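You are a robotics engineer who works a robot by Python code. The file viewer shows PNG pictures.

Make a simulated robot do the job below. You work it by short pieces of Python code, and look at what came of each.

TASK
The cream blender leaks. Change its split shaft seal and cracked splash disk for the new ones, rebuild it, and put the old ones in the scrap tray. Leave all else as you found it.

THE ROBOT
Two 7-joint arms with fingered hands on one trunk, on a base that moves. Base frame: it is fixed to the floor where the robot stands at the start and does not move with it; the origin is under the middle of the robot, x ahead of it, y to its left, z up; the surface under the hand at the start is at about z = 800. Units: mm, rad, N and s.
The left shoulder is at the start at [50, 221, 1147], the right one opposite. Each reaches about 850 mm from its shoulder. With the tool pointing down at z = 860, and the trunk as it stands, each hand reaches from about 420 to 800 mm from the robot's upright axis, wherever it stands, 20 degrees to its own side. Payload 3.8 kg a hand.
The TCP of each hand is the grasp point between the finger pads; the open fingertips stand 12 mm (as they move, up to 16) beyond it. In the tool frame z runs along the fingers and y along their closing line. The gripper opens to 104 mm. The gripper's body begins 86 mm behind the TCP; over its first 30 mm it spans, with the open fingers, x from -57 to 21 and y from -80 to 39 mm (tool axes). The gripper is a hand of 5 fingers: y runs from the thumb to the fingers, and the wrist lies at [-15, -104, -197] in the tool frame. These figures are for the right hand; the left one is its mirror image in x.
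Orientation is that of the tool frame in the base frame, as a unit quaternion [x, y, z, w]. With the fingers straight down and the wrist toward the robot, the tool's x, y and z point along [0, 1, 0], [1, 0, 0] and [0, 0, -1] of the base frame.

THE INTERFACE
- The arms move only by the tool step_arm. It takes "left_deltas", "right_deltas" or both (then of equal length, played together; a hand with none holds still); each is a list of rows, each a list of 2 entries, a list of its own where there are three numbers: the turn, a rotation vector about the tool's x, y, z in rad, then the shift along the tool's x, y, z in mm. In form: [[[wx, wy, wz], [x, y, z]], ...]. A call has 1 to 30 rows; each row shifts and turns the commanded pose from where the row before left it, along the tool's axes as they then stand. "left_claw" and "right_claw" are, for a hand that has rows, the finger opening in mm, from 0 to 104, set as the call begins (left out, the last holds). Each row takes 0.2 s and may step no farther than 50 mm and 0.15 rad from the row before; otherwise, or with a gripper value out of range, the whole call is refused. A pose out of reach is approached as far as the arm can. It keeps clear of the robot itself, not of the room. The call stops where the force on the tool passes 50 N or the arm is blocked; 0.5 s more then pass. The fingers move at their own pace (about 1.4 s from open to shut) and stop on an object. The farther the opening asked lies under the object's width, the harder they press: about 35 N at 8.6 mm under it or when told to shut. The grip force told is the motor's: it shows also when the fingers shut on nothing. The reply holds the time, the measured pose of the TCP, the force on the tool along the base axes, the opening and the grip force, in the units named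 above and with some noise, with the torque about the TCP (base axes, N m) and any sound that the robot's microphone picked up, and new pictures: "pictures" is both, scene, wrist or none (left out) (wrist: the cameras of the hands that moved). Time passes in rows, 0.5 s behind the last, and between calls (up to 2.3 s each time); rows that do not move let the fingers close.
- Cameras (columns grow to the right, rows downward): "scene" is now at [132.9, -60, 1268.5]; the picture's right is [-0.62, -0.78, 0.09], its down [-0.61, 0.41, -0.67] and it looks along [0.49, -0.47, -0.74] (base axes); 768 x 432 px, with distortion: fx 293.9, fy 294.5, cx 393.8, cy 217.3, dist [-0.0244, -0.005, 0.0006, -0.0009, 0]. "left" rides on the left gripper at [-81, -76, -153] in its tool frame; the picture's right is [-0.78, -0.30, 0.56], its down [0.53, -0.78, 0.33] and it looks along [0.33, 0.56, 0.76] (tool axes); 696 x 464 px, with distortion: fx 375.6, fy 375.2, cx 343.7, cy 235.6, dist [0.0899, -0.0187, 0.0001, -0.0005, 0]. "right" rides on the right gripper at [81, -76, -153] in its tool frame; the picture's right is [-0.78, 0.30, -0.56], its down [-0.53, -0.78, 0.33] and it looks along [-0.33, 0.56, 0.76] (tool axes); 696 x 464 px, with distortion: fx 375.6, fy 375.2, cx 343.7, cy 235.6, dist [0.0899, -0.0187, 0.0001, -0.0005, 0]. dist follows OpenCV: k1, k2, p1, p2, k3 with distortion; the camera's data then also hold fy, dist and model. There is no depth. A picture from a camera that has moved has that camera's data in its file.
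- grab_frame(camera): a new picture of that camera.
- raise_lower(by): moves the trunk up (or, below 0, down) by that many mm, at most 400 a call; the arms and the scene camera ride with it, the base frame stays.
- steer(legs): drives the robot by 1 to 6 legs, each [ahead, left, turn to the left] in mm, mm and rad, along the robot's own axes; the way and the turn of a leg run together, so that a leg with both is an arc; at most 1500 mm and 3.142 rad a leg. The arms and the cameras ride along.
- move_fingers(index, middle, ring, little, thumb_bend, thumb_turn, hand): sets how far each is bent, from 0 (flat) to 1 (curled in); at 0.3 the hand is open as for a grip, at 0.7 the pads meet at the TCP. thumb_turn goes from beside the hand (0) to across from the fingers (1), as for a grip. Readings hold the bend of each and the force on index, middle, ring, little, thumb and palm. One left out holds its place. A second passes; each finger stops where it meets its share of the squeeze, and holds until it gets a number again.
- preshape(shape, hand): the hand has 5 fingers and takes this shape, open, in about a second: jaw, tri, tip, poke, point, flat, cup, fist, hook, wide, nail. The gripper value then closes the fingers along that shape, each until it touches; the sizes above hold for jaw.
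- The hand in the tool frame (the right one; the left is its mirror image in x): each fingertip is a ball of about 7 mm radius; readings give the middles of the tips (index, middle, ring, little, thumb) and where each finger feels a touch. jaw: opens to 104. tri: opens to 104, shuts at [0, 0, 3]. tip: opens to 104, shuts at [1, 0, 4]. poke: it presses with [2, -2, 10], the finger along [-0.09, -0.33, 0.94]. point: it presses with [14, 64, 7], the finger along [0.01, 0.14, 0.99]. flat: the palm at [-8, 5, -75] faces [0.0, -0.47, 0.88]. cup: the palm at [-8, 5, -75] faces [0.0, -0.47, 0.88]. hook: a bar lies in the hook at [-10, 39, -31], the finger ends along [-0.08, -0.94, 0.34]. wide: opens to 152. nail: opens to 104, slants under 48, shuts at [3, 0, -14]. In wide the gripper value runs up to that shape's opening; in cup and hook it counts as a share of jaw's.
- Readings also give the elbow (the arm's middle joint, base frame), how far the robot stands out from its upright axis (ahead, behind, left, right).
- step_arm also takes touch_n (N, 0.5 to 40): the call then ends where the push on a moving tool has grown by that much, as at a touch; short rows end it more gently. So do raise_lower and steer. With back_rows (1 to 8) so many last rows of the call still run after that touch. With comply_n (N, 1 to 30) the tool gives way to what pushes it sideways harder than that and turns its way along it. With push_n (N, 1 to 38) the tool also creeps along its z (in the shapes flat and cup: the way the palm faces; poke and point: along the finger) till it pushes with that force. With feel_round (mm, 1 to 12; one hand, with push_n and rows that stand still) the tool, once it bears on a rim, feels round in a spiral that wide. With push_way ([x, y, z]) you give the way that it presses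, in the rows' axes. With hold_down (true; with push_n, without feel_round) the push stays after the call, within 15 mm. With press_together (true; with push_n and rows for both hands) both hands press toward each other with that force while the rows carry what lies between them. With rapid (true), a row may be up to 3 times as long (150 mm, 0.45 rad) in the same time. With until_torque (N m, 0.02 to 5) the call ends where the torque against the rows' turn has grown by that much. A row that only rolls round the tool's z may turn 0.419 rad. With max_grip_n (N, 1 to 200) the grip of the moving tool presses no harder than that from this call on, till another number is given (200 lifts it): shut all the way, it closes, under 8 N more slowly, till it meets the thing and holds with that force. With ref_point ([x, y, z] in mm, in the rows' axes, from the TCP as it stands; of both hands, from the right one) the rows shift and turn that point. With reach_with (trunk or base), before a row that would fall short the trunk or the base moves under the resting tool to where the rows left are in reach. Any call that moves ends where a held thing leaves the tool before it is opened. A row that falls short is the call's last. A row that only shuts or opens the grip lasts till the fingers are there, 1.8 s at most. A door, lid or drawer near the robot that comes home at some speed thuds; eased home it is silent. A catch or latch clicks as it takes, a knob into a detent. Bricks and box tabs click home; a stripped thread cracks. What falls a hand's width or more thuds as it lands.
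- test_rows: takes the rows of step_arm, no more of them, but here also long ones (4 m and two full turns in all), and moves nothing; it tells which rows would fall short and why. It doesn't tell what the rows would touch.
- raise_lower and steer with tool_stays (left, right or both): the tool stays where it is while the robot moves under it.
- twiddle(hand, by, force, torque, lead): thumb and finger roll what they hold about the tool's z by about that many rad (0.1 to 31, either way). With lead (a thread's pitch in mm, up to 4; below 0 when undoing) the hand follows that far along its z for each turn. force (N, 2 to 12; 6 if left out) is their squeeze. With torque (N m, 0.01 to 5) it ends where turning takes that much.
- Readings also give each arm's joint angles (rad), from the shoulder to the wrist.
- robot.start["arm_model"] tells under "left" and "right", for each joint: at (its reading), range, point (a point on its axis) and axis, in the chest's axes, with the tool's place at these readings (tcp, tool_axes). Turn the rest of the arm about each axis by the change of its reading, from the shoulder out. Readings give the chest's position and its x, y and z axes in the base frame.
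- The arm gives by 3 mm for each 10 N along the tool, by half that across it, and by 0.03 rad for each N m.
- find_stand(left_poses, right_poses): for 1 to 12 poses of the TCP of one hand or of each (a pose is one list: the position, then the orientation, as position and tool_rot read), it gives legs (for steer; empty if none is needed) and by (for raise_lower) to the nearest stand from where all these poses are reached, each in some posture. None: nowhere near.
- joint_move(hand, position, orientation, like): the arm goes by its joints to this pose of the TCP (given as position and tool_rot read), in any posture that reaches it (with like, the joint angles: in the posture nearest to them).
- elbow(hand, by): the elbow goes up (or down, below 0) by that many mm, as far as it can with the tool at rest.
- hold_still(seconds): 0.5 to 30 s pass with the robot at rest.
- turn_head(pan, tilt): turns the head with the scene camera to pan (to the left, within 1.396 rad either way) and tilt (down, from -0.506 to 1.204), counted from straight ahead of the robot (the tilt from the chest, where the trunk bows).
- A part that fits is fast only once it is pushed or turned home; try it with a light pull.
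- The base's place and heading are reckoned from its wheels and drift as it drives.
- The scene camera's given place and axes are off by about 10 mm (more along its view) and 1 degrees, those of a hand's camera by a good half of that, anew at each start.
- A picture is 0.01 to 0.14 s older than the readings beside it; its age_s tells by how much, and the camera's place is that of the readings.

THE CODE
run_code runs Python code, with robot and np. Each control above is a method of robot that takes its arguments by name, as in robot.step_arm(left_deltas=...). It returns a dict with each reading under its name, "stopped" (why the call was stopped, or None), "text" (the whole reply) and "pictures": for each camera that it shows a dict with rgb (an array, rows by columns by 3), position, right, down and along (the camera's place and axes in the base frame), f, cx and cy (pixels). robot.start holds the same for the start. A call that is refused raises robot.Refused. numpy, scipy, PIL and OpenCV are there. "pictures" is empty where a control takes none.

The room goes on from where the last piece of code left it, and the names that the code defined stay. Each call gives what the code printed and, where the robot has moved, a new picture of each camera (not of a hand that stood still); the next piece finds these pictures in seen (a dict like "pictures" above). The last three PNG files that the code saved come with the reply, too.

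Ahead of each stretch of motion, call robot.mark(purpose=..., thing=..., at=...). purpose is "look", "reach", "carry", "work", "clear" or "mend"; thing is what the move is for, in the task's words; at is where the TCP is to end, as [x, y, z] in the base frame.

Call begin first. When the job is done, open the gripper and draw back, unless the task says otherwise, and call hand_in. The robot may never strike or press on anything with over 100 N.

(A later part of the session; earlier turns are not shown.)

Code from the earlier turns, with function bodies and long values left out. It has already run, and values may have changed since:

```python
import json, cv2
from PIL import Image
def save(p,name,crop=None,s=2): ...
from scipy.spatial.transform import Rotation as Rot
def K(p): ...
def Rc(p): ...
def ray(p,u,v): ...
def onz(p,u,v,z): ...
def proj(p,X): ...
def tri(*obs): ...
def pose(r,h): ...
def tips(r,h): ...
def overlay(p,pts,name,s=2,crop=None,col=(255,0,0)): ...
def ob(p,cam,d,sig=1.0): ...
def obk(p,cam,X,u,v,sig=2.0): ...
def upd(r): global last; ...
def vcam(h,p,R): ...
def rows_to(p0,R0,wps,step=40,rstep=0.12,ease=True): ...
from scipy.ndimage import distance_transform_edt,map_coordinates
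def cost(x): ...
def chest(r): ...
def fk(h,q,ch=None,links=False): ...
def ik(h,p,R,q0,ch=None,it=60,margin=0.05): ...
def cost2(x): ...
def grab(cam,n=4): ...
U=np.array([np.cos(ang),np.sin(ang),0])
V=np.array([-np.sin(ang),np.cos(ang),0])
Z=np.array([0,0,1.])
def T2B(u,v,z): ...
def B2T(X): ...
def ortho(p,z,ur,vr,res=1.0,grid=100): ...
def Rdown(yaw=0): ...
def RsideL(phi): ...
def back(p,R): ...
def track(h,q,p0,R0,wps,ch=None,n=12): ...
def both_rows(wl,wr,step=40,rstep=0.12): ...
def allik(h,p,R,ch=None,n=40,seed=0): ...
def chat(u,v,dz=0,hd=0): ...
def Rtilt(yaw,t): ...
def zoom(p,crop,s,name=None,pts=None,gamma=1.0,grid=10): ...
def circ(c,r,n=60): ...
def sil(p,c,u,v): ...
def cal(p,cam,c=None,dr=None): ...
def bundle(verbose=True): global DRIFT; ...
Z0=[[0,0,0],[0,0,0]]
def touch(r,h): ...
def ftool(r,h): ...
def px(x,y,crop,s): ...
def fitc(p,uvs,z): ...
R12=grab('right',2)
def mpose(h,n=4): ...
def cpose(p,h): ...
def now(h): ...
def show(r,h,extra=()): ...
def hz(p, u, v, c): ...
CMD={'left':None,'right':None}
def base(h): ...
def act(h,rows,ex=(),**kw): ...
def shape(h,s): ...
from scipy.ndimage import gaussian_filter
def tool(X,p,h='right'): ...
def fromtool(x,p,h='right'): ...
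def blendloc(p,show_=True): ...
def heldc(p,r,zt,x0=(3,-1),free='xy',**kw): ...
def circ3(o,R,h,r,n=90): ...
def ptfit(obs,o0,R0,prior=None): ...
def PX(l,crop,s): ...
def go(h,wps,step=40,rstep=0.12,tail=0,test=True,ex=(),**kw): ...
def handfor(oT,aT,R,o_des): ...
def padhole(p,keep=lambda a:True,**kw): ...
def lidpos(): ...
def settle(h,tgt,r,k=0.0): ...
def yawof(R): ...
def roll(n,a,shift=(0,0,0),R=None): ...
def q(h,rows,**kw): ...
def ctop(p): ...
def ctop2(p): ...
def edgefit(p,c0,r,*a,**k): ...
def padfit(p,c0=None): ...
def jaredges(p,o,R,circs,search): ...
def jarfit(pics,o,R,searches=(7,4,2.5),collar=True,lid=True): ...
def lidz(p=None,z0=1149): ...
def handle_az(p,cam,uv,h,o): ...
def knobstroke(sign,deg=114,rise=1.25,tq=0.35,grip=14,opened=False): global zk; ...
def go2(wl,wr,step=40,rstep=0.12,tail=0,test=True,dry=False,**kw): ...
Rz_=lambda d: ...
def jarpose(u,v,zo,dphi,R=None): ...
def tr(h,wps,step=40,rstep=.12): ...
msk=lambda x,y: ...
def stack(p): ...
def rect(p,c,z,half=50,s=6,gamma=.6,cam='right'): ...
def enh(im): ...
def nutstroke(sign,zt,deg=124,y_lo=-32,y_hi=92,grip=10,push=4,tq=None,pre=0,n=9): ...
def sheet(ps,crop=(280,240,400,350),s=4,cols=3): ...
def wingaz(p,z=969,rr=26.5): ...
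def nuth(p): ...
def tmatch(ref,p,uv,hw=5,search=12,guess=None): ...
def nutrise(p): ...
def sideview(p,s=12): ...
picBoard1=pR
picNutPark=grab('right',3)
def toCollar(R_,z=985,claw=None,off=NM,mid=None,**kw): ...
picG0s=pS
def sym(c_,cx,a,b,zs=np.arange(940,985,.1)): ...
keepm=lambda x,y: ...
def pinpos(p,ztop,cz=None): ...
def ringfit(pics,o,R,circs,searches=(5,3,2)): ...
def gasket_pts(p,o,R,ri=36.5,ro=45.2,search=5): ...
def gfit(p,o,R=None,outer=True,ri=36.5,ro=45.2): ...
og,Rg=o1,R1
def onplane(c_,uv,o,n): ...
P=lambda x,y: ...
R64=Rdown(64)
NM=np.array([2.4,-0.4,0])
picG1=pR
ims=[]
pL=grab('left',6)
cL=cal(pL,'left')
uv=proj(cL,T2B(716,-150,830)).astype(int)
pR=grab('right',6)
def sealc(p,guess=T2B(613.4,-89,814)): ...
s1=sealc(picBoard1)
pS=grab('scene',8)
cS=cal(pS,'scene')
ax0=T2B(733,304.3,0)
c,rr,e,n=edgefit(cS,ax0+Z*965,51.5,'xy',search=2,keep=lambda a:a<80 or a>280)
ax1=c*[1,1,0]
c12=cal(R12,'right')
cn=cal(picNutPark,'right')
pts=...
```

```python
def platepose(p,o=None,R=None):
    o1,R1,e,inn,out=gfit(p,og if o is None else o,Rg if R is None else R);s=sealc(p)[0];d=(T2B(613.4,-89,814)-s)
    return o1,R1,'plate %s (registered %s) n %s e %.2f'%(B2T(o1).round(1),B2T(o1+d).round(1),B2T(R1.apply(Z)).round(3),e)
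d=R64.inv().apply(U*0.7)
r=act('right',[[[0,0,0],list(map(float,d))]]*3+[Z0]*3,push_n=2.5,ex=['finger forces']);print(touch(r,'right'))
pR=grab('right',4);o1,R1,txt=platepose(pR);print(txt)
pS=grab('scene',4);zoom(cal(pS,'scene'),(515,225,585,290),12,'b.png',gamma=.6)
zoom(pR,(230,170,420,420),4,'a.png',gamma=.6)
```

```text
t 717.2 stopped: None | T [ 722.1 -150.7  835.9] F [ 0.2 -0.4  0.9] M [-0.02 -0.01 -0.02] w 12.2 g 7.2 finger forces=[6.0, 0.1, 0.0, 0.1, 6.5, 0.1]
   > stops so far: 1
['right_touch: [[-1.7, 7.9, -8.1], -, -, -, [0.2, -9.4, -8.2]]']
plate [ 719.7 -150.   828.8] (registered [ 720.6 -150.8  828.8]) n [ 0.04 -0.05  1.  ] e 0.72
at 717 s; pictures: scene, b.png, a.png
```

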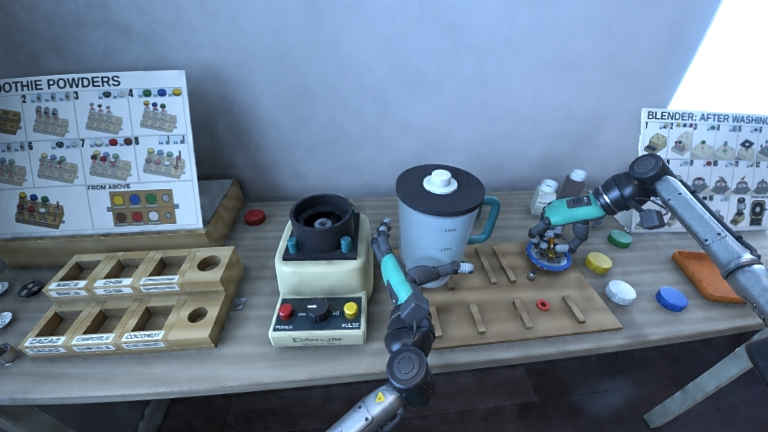

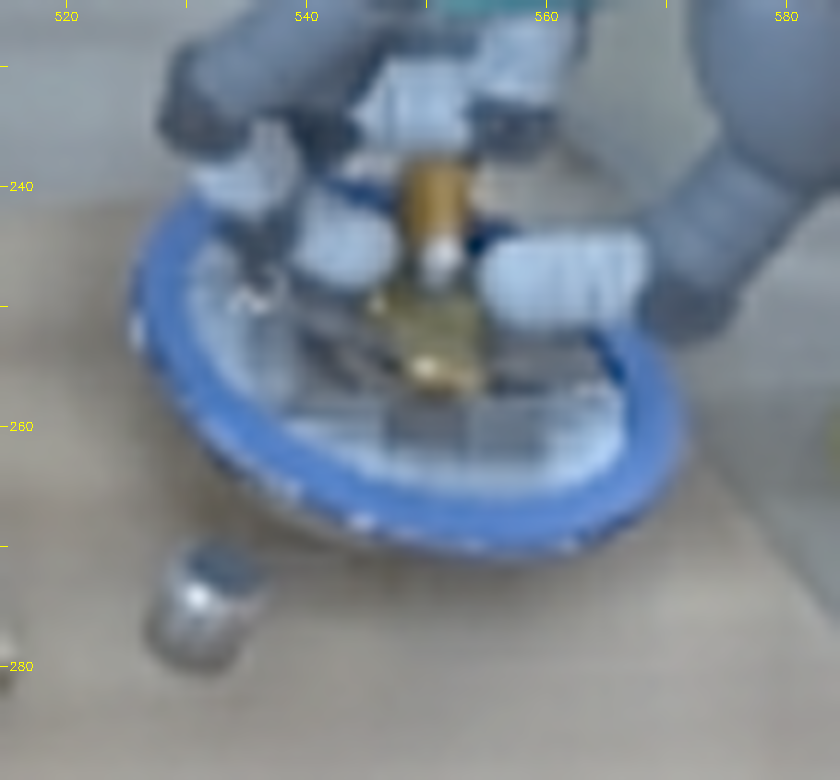

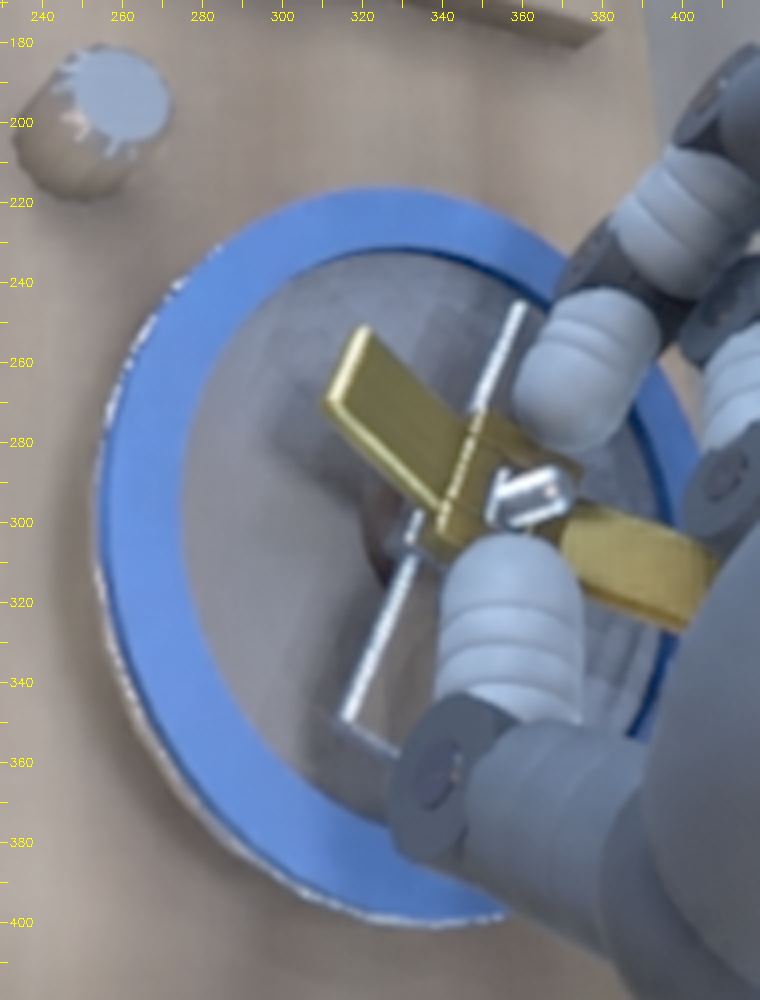

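```python
picGoldOn=pR;pGoldOn=now('right')
PG=T2B(611,-140,0)
robot.mark(purpose='carry',thing='upper gold blade',at=list(map(float,PG+Z*815)))
r=act('right',[[[0,0,0],[0,0,-2]]]*3+[[[0,0,0],[0,0,-4]],[[0,0,0],[0,0,-6]],[[0,0,0],[0,0,-8]]],ex=['finger forces']);print(touch(r,'right'))
pR=grab('right',4);o1,R1,txt=platepose(pR,T2B(717,-150,833),Rot.identity());print(txt)
zoom(pR,(230,190,420,420),4.5,'a.png',gamma=.6)
```

```text
t 719.0 stopped: None | T [ 721.9 -151.5  858.8] F [0.1 0.  0.4] M [0.02 0.02 0.02] w 12.0 g 6.8 finger forces=[5.7, 0.1, 0.0, 0.0, 5.6, 0.0]
   > stops so far: 1
['right_touch: [[-0.2, 8.0, -7.4], -, -, -, [-1.4, -9.9, -6.6]]']
plate [ 719.6 -151.5  832.5] (registered [ 720.4 -151.8  832.5]) n [ 0.01 -0.01  1.  ] e 0.62
at 719 s; pictures: scene, right, a.png
```

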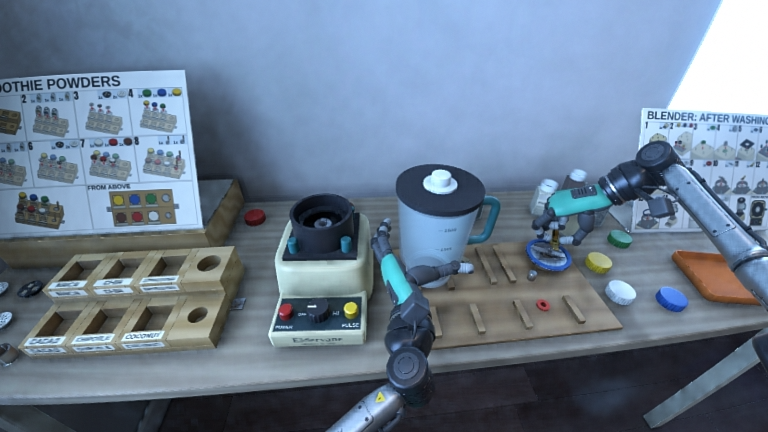

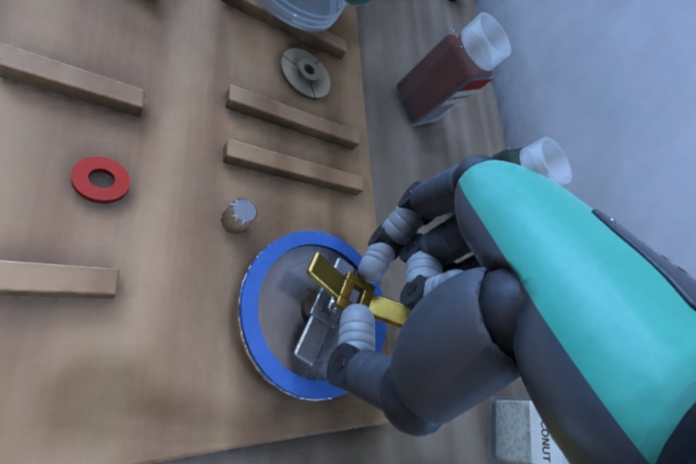

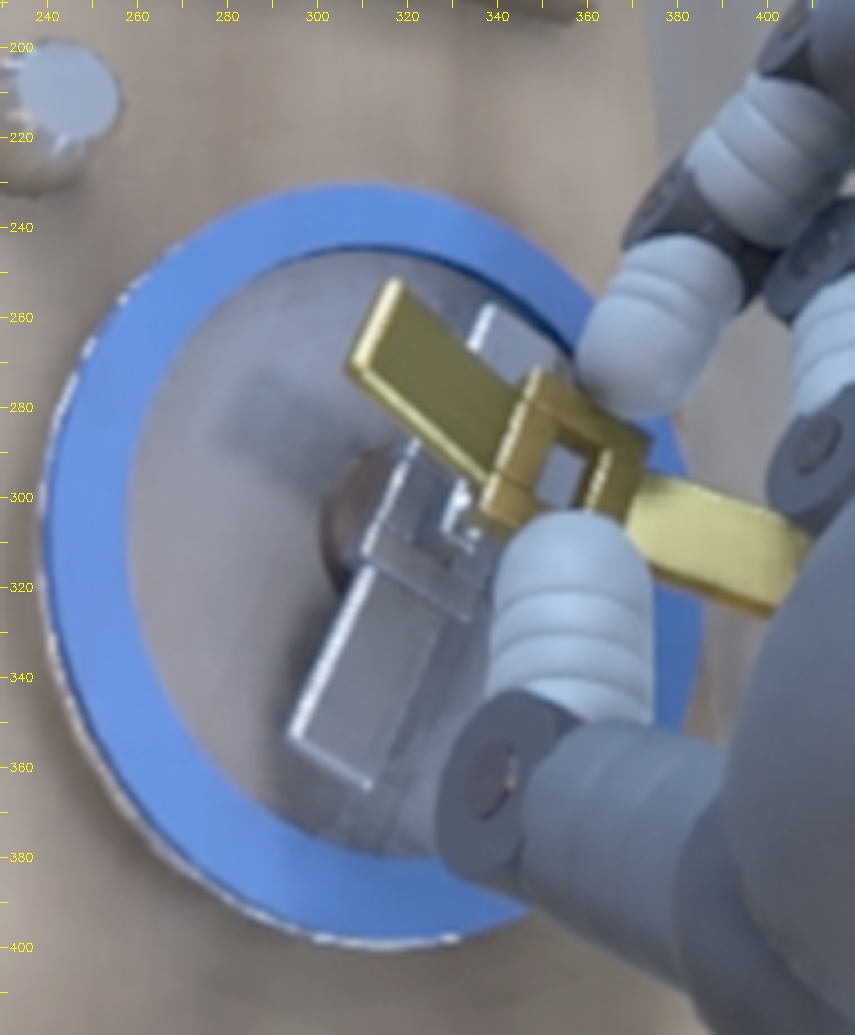

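```python
cR=cal(pR,'right');picGoldHeld=pR
print([B2T(onz(cR,*a,819.5)).round(1) for a in [(118,269),(115,294),(5,261),(5,289)]])
P=lambda x,y:px(x,y,(230,190),4.5)
def ontool(p,uv,zt):
    c_=cal(p,'right');t_,R_=cpose(p,'right');a,d=ray(c_,*uv);a=R_.inv().apply(a-t_);d=R_.inv().apply(d);return a+d*(zt-a[2])/d[2]
for zt in (-8,-9,-10): print(zt,[ontool(pR,P(*a),zt).round(1) for a in [(538,368),(484,513),(654,435)]])
zoom(cR,(0,240,140,320),8,'a.png',gamma=.7,pts=[T2B(u,v,819.5) for u in range(580,645,5) for v in (-134,-146)])
```

```text
[array([ 623.9, -134.4,  819.5]), array([ 624.2, -145.6,  819.5]), array([ 588. , -134.2,  819.5]), array([ 589.9, -145. ,  819.5])]
-8 [array([10.6,  7.5, -8. ]), array([ 10.9, -10.3,  -8. ]), array([-5.7,  8.3, -8. ])]
-9 [array([11.1,  6.9, -9. ]), array([ 11.4, -10.8,  -9. ]), array([-5.1,  7.7, -9. ])]
-10 [array([ 11.6,   6.3, -10. ]), array([ 11.8, -11.3, -10. ]), array([ -4.5,   7.2, -10. ])]
at 719 s; pictures: a.png
```

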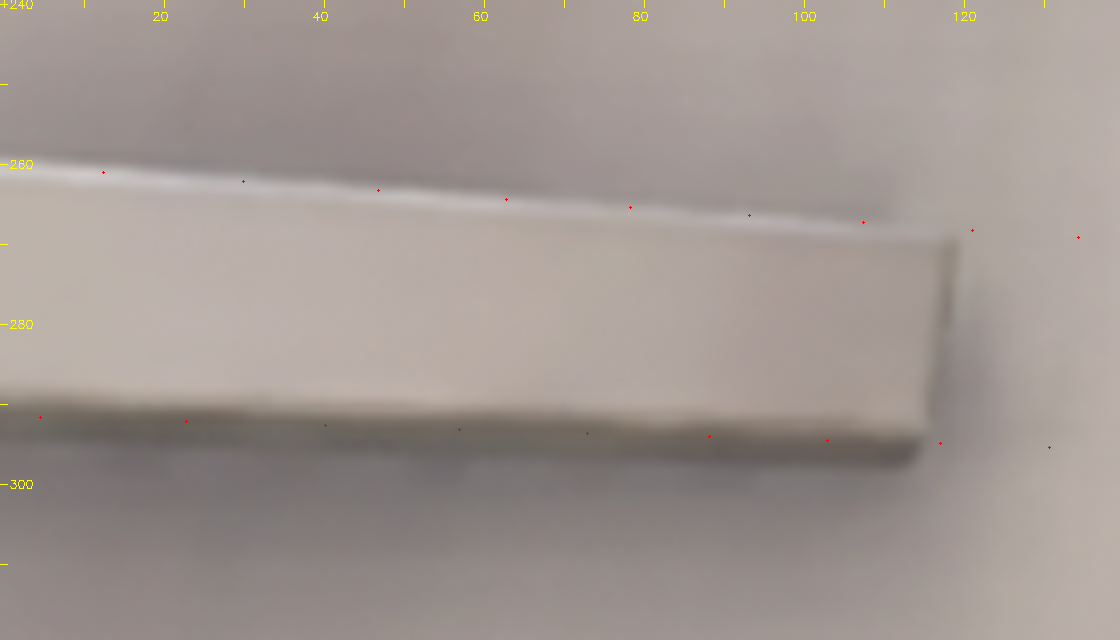

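```python
PG=T2B(604,-139.8,0);R86=Rdown(86);oG=np.array([2.7,-1.0,0]);tg=PG-R86.apply(oG)
robot.mark(purpose='carry',thing='upper gold blade',at=list(map(float,tg+Z*816)))
CMD['right']=None
r=go('right',[(T2B(690,-148,866),Rdown(70)),(T2B(630,-141,860),Rdown(82)),(tg+Z*845,R86),(tg+Z*830,R86)],step=18,tail=1)
pR=grab('right',3);cR=cal(pR,'right');p,R=now('right');s=sealc(pR);print(B2T(s[0]).round(1),s[1:],'hub',B2T(p+R.apply(oG)).round(1))
zoom(cR,(230,200,420,400),5,'a.png',gamma=.7,pts=[T2B(u,v,819.5) for u in range(565,625,4) for v in (-134.3,-145.3)])
```

```text
t 721.4 stopped: None | T [ 607.9 -139.7  829.7] F [-0.4 -0.6 -0.2] M [0.   0.   0.02] w 12.0 g 6.4 
   > stops so far: 1
[612.4 -90.6 814. ] (0.21732759360500142, 67) hub [ 605.2 -140.5  829.6]
at 721 s; pictures: scene, right, a.png
```

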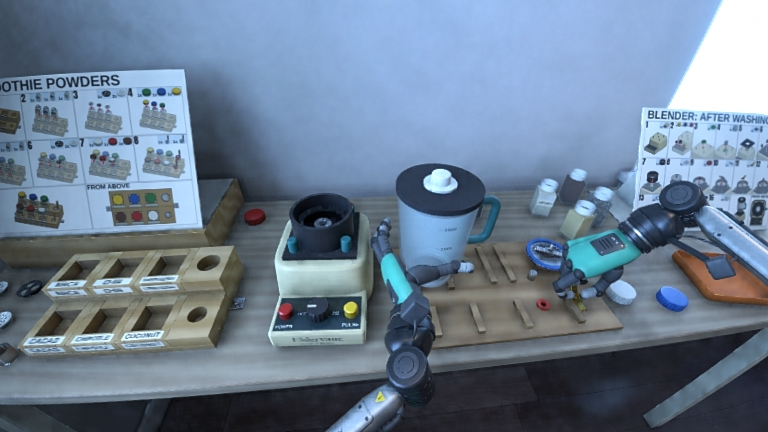

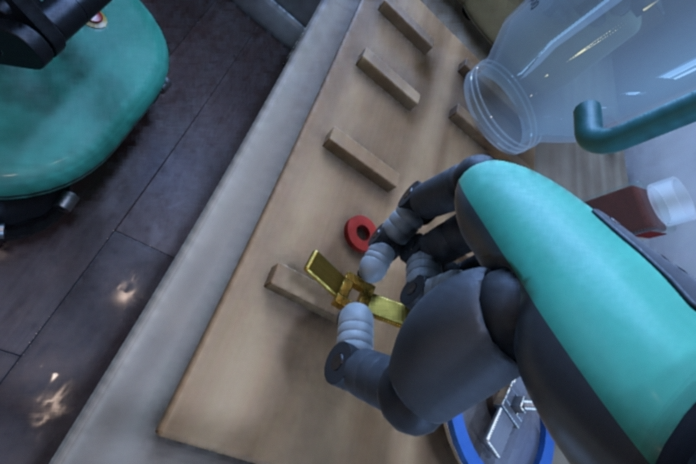

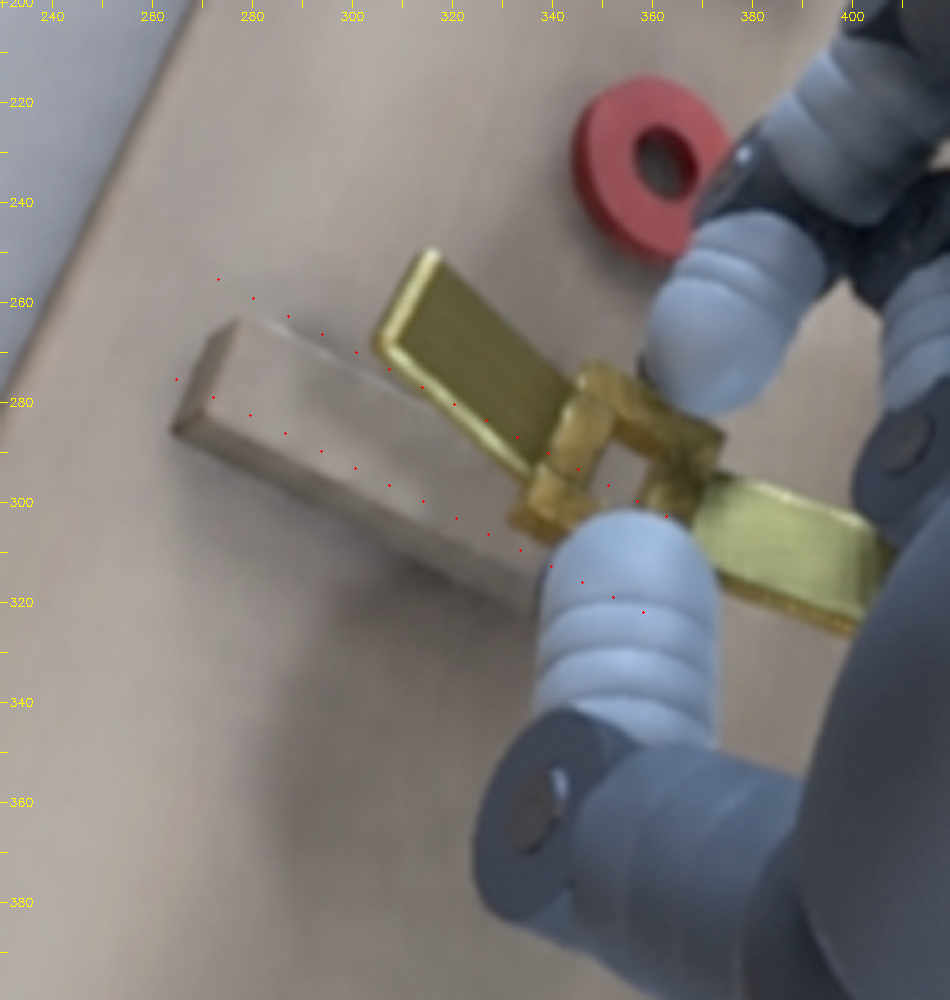

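```python
r=go('right',[(tg-V*.4+Z*820,R86),(tg-V*.4+Z*809,R86)],step=3,touch_n=2,ex=['finger forces'])
pGoldPark=now('right');picGoldPark=grab('right',3)
robot.mark(purpose='clear',thing='upper gold blade',at=list(map(float,pGoldPark[0]+Z*30)))
r=act('right',[Z0]*3+[[[0,0,0],[0,0,-4]],[[0,0,0],[0,0,-10]],[[0,0,0],[0,0,-16]]],claw=27)
pR=grab('right',4);sheet([picGoldPark,pR],crop=(260,220,420,380),s=4.5,cols=2)
# the plate as seen just after the gold blade came off
cH=cal(picGoldHeld,'right');oP=T2B(719.6,-151.5,832.5)
P=lambda x,y:px(x,y,(230,190),4.5)
a,b=onz(cH,*P(291,735),836),onz(cH,*P(488,306),836);d=b-a;print('silver az',np.degrees(np.arctan2(d@V,d@U)),np.linalg.norm(d))
for z in (838,839,840,841): print(z,[B2T(onz(cH,*P(*a),z)-oP).round(1) for a in [(366,552),(468,618),(412,442)]])
```

```text
t 723.5 stopped: stopped in row 8 (right hand): the force on the tool changed by as much as was asked; the commanded pose now lies on the row's line, as far along as the tool got | T [ 608.  -141.3  814.1] F [-0.8 -0.4 -0.7] M [-0.02  0.   -0.02] w 12.5 g 6.6 finger forces=[6.7, 0.1, 0.1, 0.1, 6.5, 0.1]
   > stops so far: 1
t 725.9 stopped: None | T [ 607.2 -139.9  845.2] F [-0.7 -0.4  0.2] M [0.   0.01 0.  ] w 26.4 g 0.0 
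   > stops so far: 1
silver az 60.48842874101064 59.842481449060564
838 [array([-9.9, -3.7,  5.5]), array([  3.5, -11.1,   5.5]), array([-3. ,  9.6,  5.5])]
839 [array([-10.4,  -3.9,   6.5]), array([  2.9, -11.2,   6.5]), array([-3.6,  9.3,  6.5])]
840 [array([-11. ,  -4.1,   7.5]), array([  2.3, -11.4,   7.5]), array([-4.2,  9.1,  7.5])]
841 [array([-11.5,  -4.2,   8.5]), array([  1.6, -11.5,   8.5]), array([-4.8,  8.8,  8.5])]
at 726 s; pictures: scene, right, a.png
```

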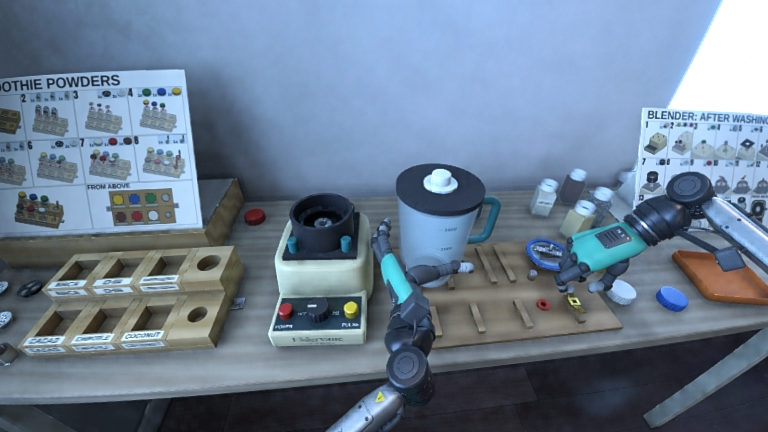

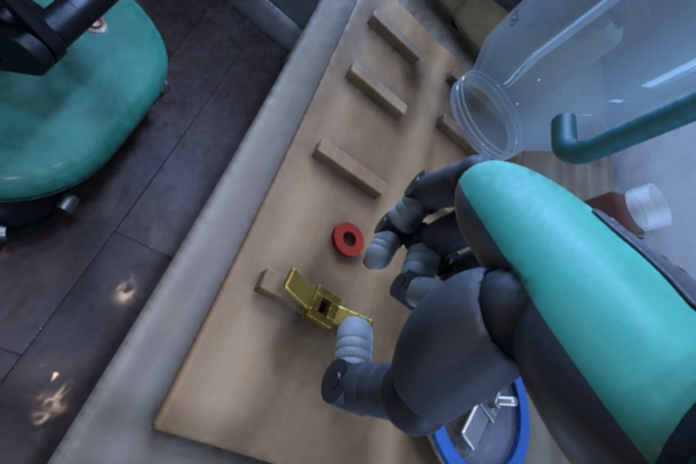

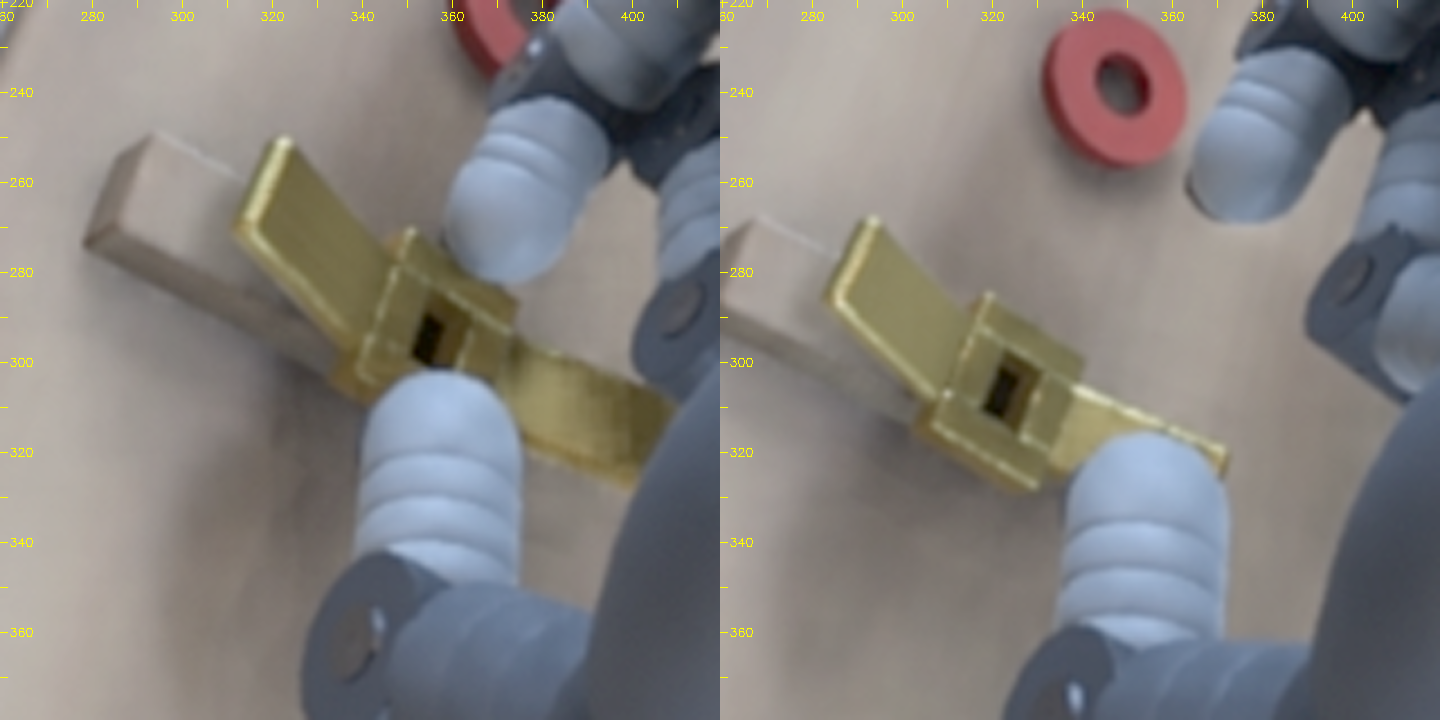

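```python
picGoldBar=pR
RS=Rdown(-29.5);tg=oP*[1,1,0]-RS.apply(NM)
robot.mark(purpose='reach',thing='lower silver blade',at=list(map(float,tg+Z*829.2)))
CMD['right']=None
r=go('right',[(T2B(660,-146,866),Rdown(40)),(tg+Z*862,Rdown(-20)),(tg+Z*851,RS)],step=20,rstep=.14,tail=1,claw=23,ex=['fingertips'])
pR=grab('right',5);cR=cal(pR,'right')
def gasket_pts(p,o,R,ri=36.5,ro=45.2,search=5):
    c_=cal(p,'right');im=gaussian_filter(p['rgb'].astype(float),(.5,.5,0));inn=[];out=[]
    smp=lambda Q:np.stack([map_coordinates(im[...,j],[Q[:,1],Q[:,0]],order=1,mode='nearest') for j in range(3)],-1)
    for a in np.radians(np.arange(0,360,4)):
        d=R.apply([np.cos(a),np.sin(a),0]);rs=np.arange(30,52,.05);uv=proj(c_,o+rs[:,None]*d);C=smp(uv)
        m=np.argmin(abs(rs-(ri+ro)/2));c0=C[m-20:m+20].mean(0)
        if c0[0]>0.5*c0[2] or C[m-20:m+20].std(0).max()>4: continue
        g=np.linalg.norm(np.gradient(gaussian_filter(C,(4,0)),axis=0),axis=1)
        for sg,L,r0 in ((-1,inn,ri),(1,out,ro)):
            j=m
            while 1<j<len(rs)-2 and not (np.linalg.norm(C[j]-c0)>10 and g[j]>=g[j+sg] and g[j]>=g[j-sg] and g[j]>.25): j+=sg
            if 1<j<len(rs)-2 and abs(rs[j]-r0)<3: L.append(uv[j])
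    return c_,np.array(inn),np.array(out)
o1,R1,e,inn,out=gfit(pR,oP,Rot.identity());print(B2T(o1).round(1),B2T(R1.apply(Z)).round(3),round(e,2),len(inn),len(out),tool(o1,pR).round(1))
zoom(cR,(250,220,410,400),6,'a.png',gamma=.6,pts=[o1+Z*6+RS.apply([a,b,0]) for a in (-7.7,7.7) for b in (-7.7,7.7)]+[o1+Z*20.5])
```

```text
t 729.7 stopped: None | T [ 718.7 -153.5  851.1] F [-0.4  0.2 -0.6] M [-0.01 -0.   -0.02] w 23.5 g 0.0 fingertips=[[2.7, 18.8, -14.3], [-9.3, -3.8, -47.4], [-25.4, -6.7, -56.5], [-35.6, -8.2, -61.9], [1.7, -19.9, -14.5]]
   > stops so far: 1
[ 718.8 -151.5  834.9] [-0.01 -0.    1.  ] 0.53 67 67 [ 1.8 -0.9 16.2]
at 730 s; pictures: scene, right, a.png
```

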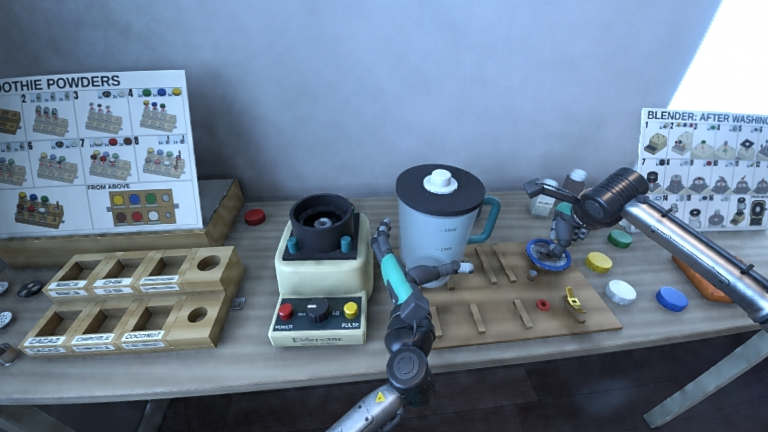

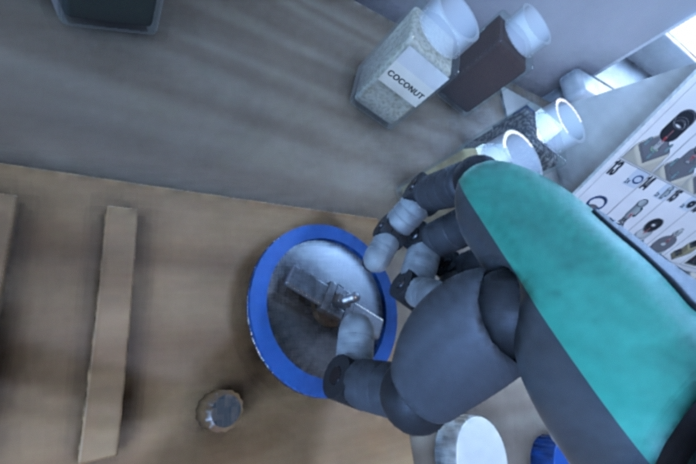

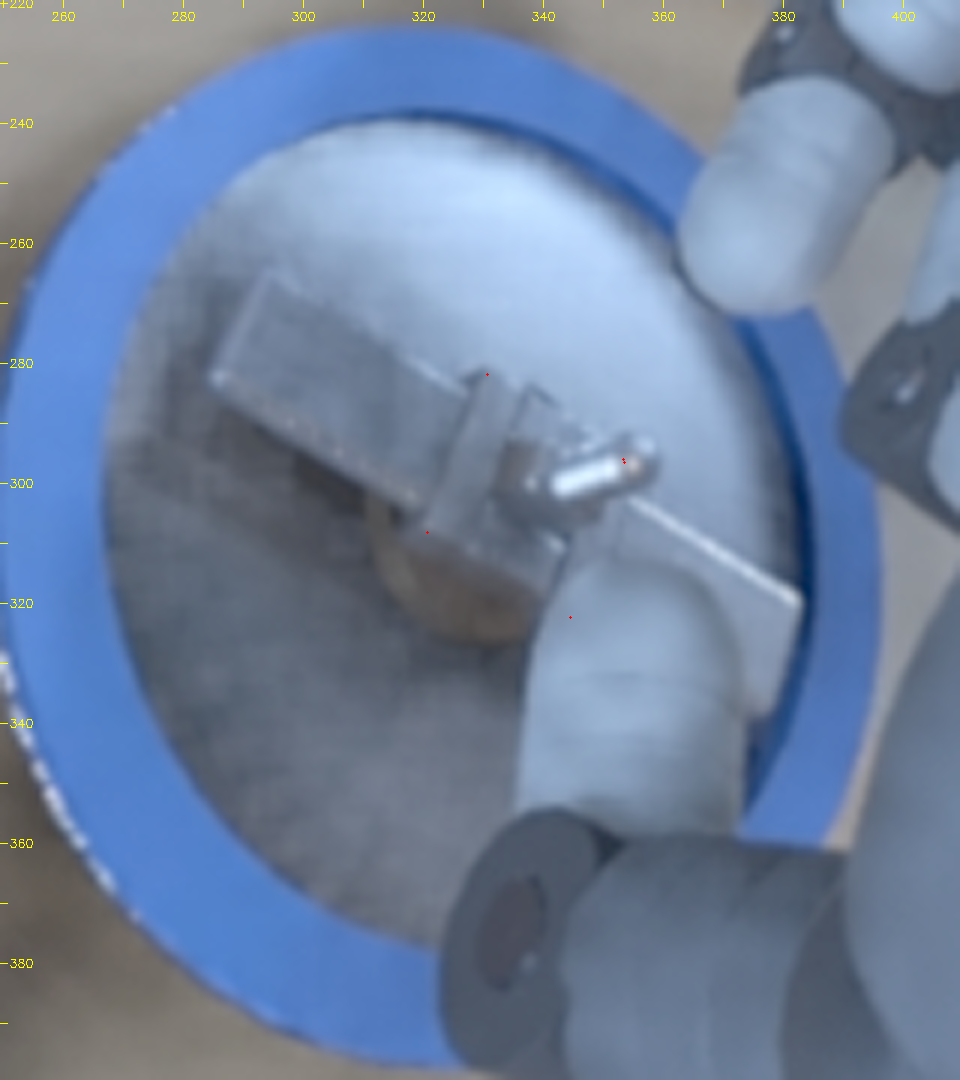

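```python
picSilver0=pR
r=act('right',[[[0,0,0],[-0.1,-0.1,5]]]*2+[[[0,0,0],[0,0,3.2]]]*3+[Z0],touch_n=2,ex=['finger forces'])
pA1=grab('right',3);o1,R1,e,inn,out=gfit(pA1,oP,Rot.identity());print('gasket in tool',tool(o1,pA1).round(1),B2T(R1.apply(Z)).round(3))
zoom(cal(pA1,'right'),(280,220,420,380),6,'a.png',gamma=.6)
```

```text
t 731.1 stopped: None | T [ 718.7 -153.9  829.4] F [-0.3 -0.3  0.2] M [ 0.02  0.01 -0.01] w 23.5 g 0.1 finger forces=[0.0, 0.0, 0.0, 0.0, 0.1, 0.0]
   > stops so far: 1
gasket in tool [ 1.7 -0.8 -2. ] [-0.02 -0.    1.  ]
at 731 s; pictures: scene, right, a.png
```

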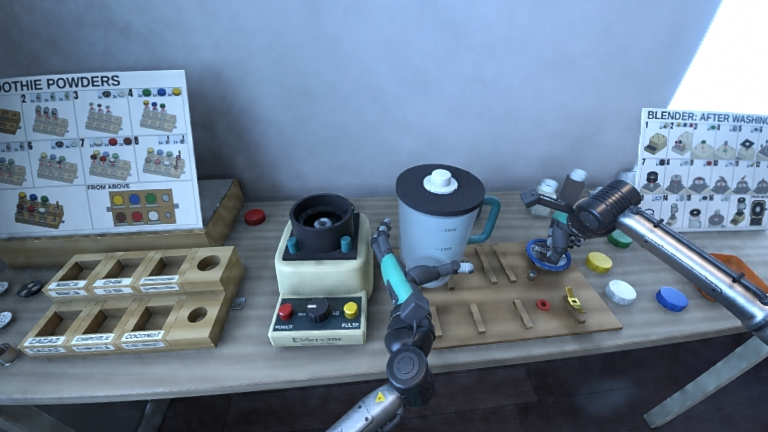

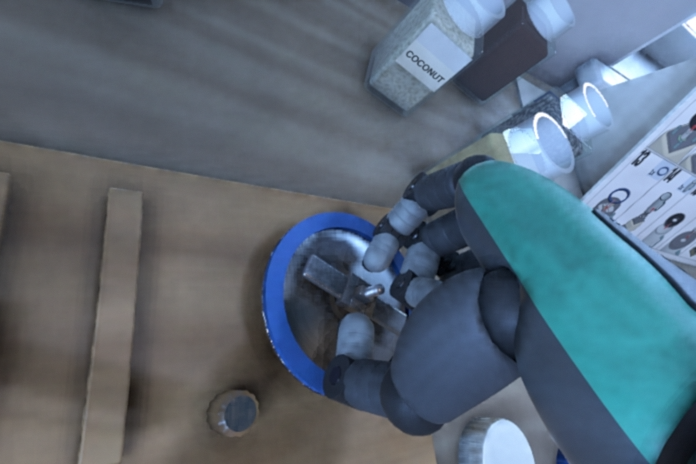

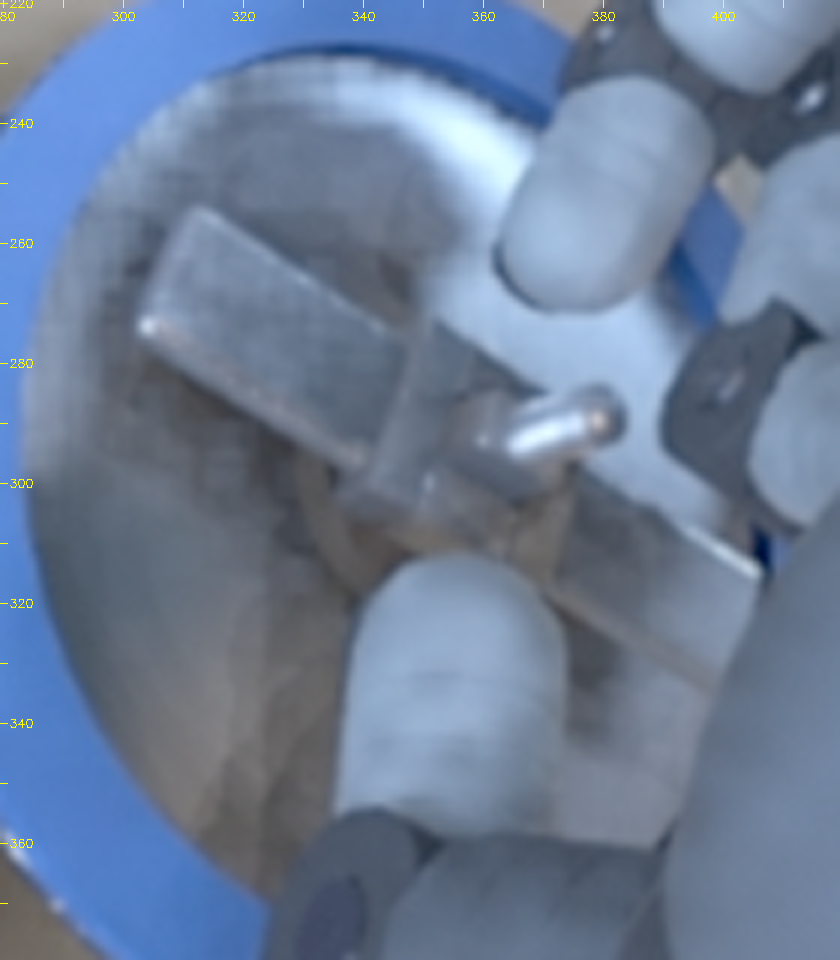

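```python
r=act('right',[Z0]*4,claw=0,max_grip_n=7,ex=['finger forces']);print(touch(r,'right'))
picSilverOn=grab('right',3);pSilverOn=now('right')
PSV=T2B(600,2,0)
robot.mark(purpose='carry',thing='lower silver blade',at=list(map(float,PSV+Z*806)))
r=act('right',[[[0,0,0],[0,0,-2]]]*3+[[[0,0,0],[0,0,-4]]]*2+[[[0,0,0],[0,0,-6]],[[0,0,0],[0,0,-8]]],ex=['finger forces']);print(touch(r,'right'))
pR=grab('right',4);o1,R1,e,inn,out=gfit(pR,oP,Rot.identity());print(B2T(o1).round(1),B2T(R1.apply(Z)).round(3))
picSilverHeld=pR
sheet([picSilverOn,pR],crop=(260,220,420,390),s=4.5,cols=2)
```

```text
t 732.9 stopped: None | T [ 718.3 -153.5  829.7] F [0.2 0.4 1.3] M [0.01 0.   0.01] w 10.5 g 7.1 finger forces=[7.2, 0.0, 0.0, 0.1, 7.8, 0.0]
   > stops so far: 1
['right_touch: [[0.4, 7.9, -8.0], -, -, -, [-0.9, -9.2, -7.5]]']
t 734.7 stopped: None | T [ 717.  -154.2  860. ] F [ 0.  -0.1  0.2] M [-0.03 -0.01 -0.02] w 10.5 g 6.9 finger forces=[7.1, 0.0, 0.0, 0.0, 7.1, 0.1]
   > stops so far: 1
['right_touch: [[-1.1, 6.8, -7.5], -, -, -, [-1.4, -8.7, -6.5]]']
[ 716.9 -150.6  834.5] [-0.01 -0.    1.  ]
at 735 s; pictures: scene, right, a.png
```

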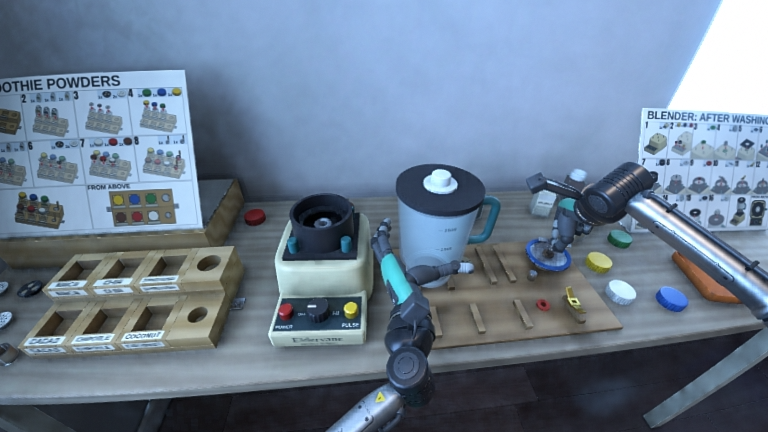

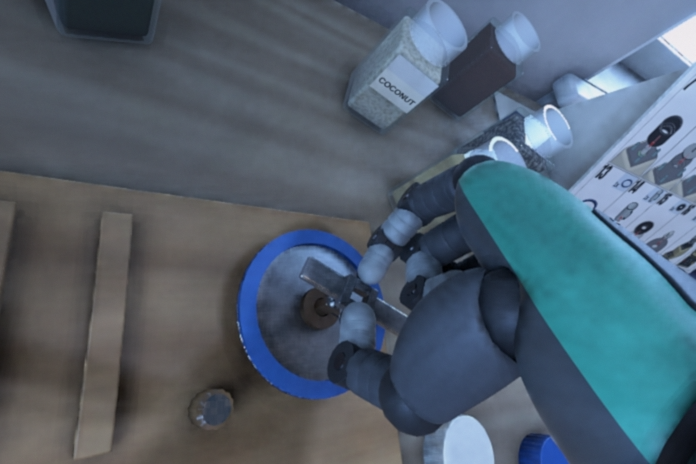

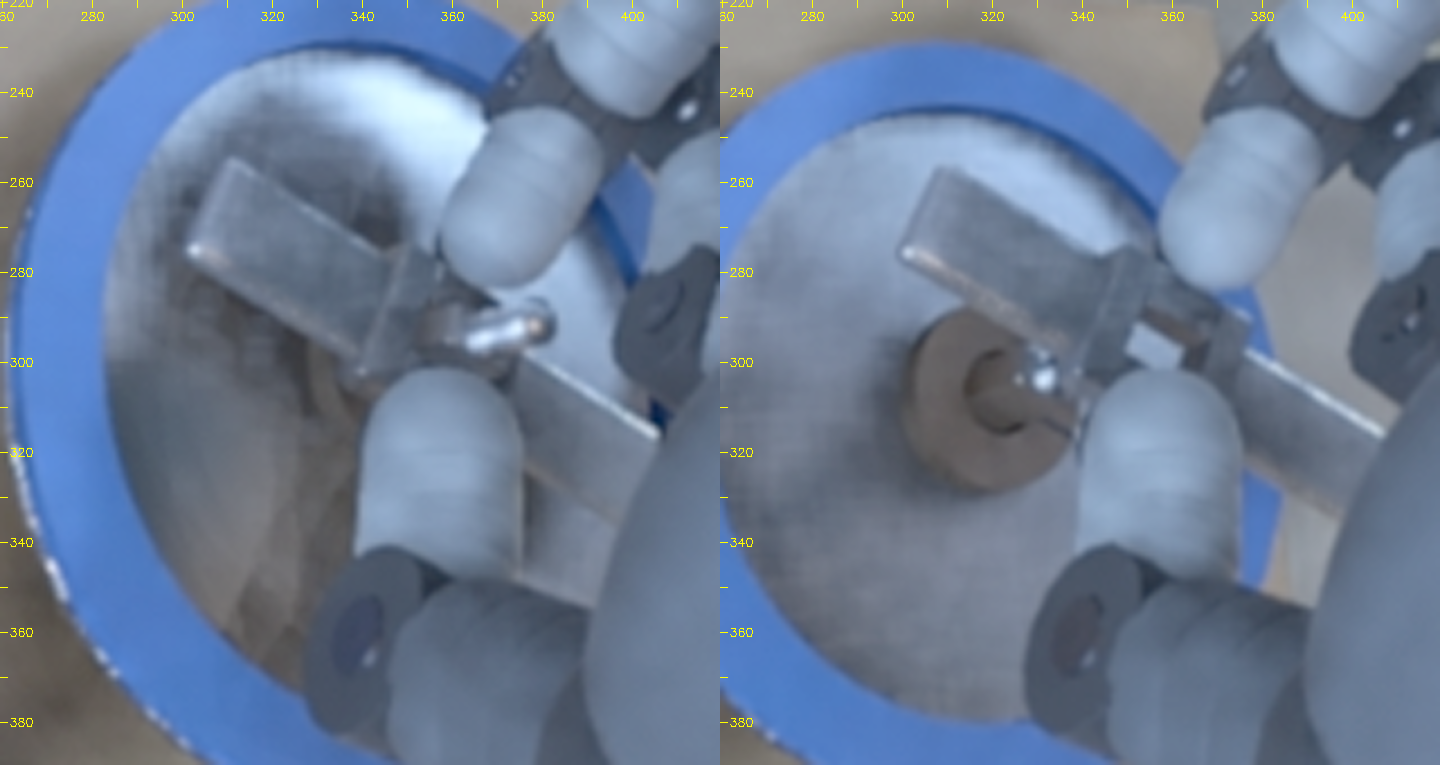

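```python
R8=Rdown(8);tg=PSV-R8.apply([2.4,-0.8,0]);CMD['right']=None
r=go('right',[(T2B(690,-125,868),Rdown(-22)),(T2B(620,-30,862),Rdown(0)),(tg+Z*845,R8),(tg+Z*824,R8)],step=24,tail=0)
r=go('right',[(tg+Z*812,R8),(tg+Z*798,R8)],step=3.5,touch_n=2,ex=['finger forces'])
pSilverPark=now('right');picSilverPark=grab('right',3)
robot.mark(purpose='clear',thing='lower silver blade',at=list(map(float,pSilverPark[0]+Z*30)))
r=act('right',[Z0]*3+[[[0,0,0],[0,0,-4]],[[0,0,0],[0,0,-10]],[[0,0,0],[0,0,-16]]],claw=30)
pR=grab('right',4);picSilverLane=pR;sheet([picSilverPark,pR],crop=(260,220,420,380),s=4.5,cols=2)
```

```text
t 737.1 stopped: None | T [603.2   1.8 822.9] F [ 0.3 -0.7  0.4] M [-0.02 -0.03  0.  ] w 10.4 g 6.9 
   > stops so far: 1
t 739.1 stopped: stopped in row 8 (right hand): the force on the tool changed by as much as was asked; the commanded pose now lies on the row's line, as far along as the tool got | T [602.6   0.1 804.9] F [-0.1  0.6  1.3] M [-0.01 -0.    0.02] w 9.9 g 6.9 finger forces=[7.4, 0.1, 0.0, 0.1, 6.5, 0.1]
   > stops so far: 1
t 741.6 stopped: None | T [604.5  -0.3 834.5] F [-0.3  0.2  0. ] M [-0.04  0.01  0.03] w 29.9 g 0.2 
   > stops so far: 1
at 742 s; pictures: scene, right, a.png
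```

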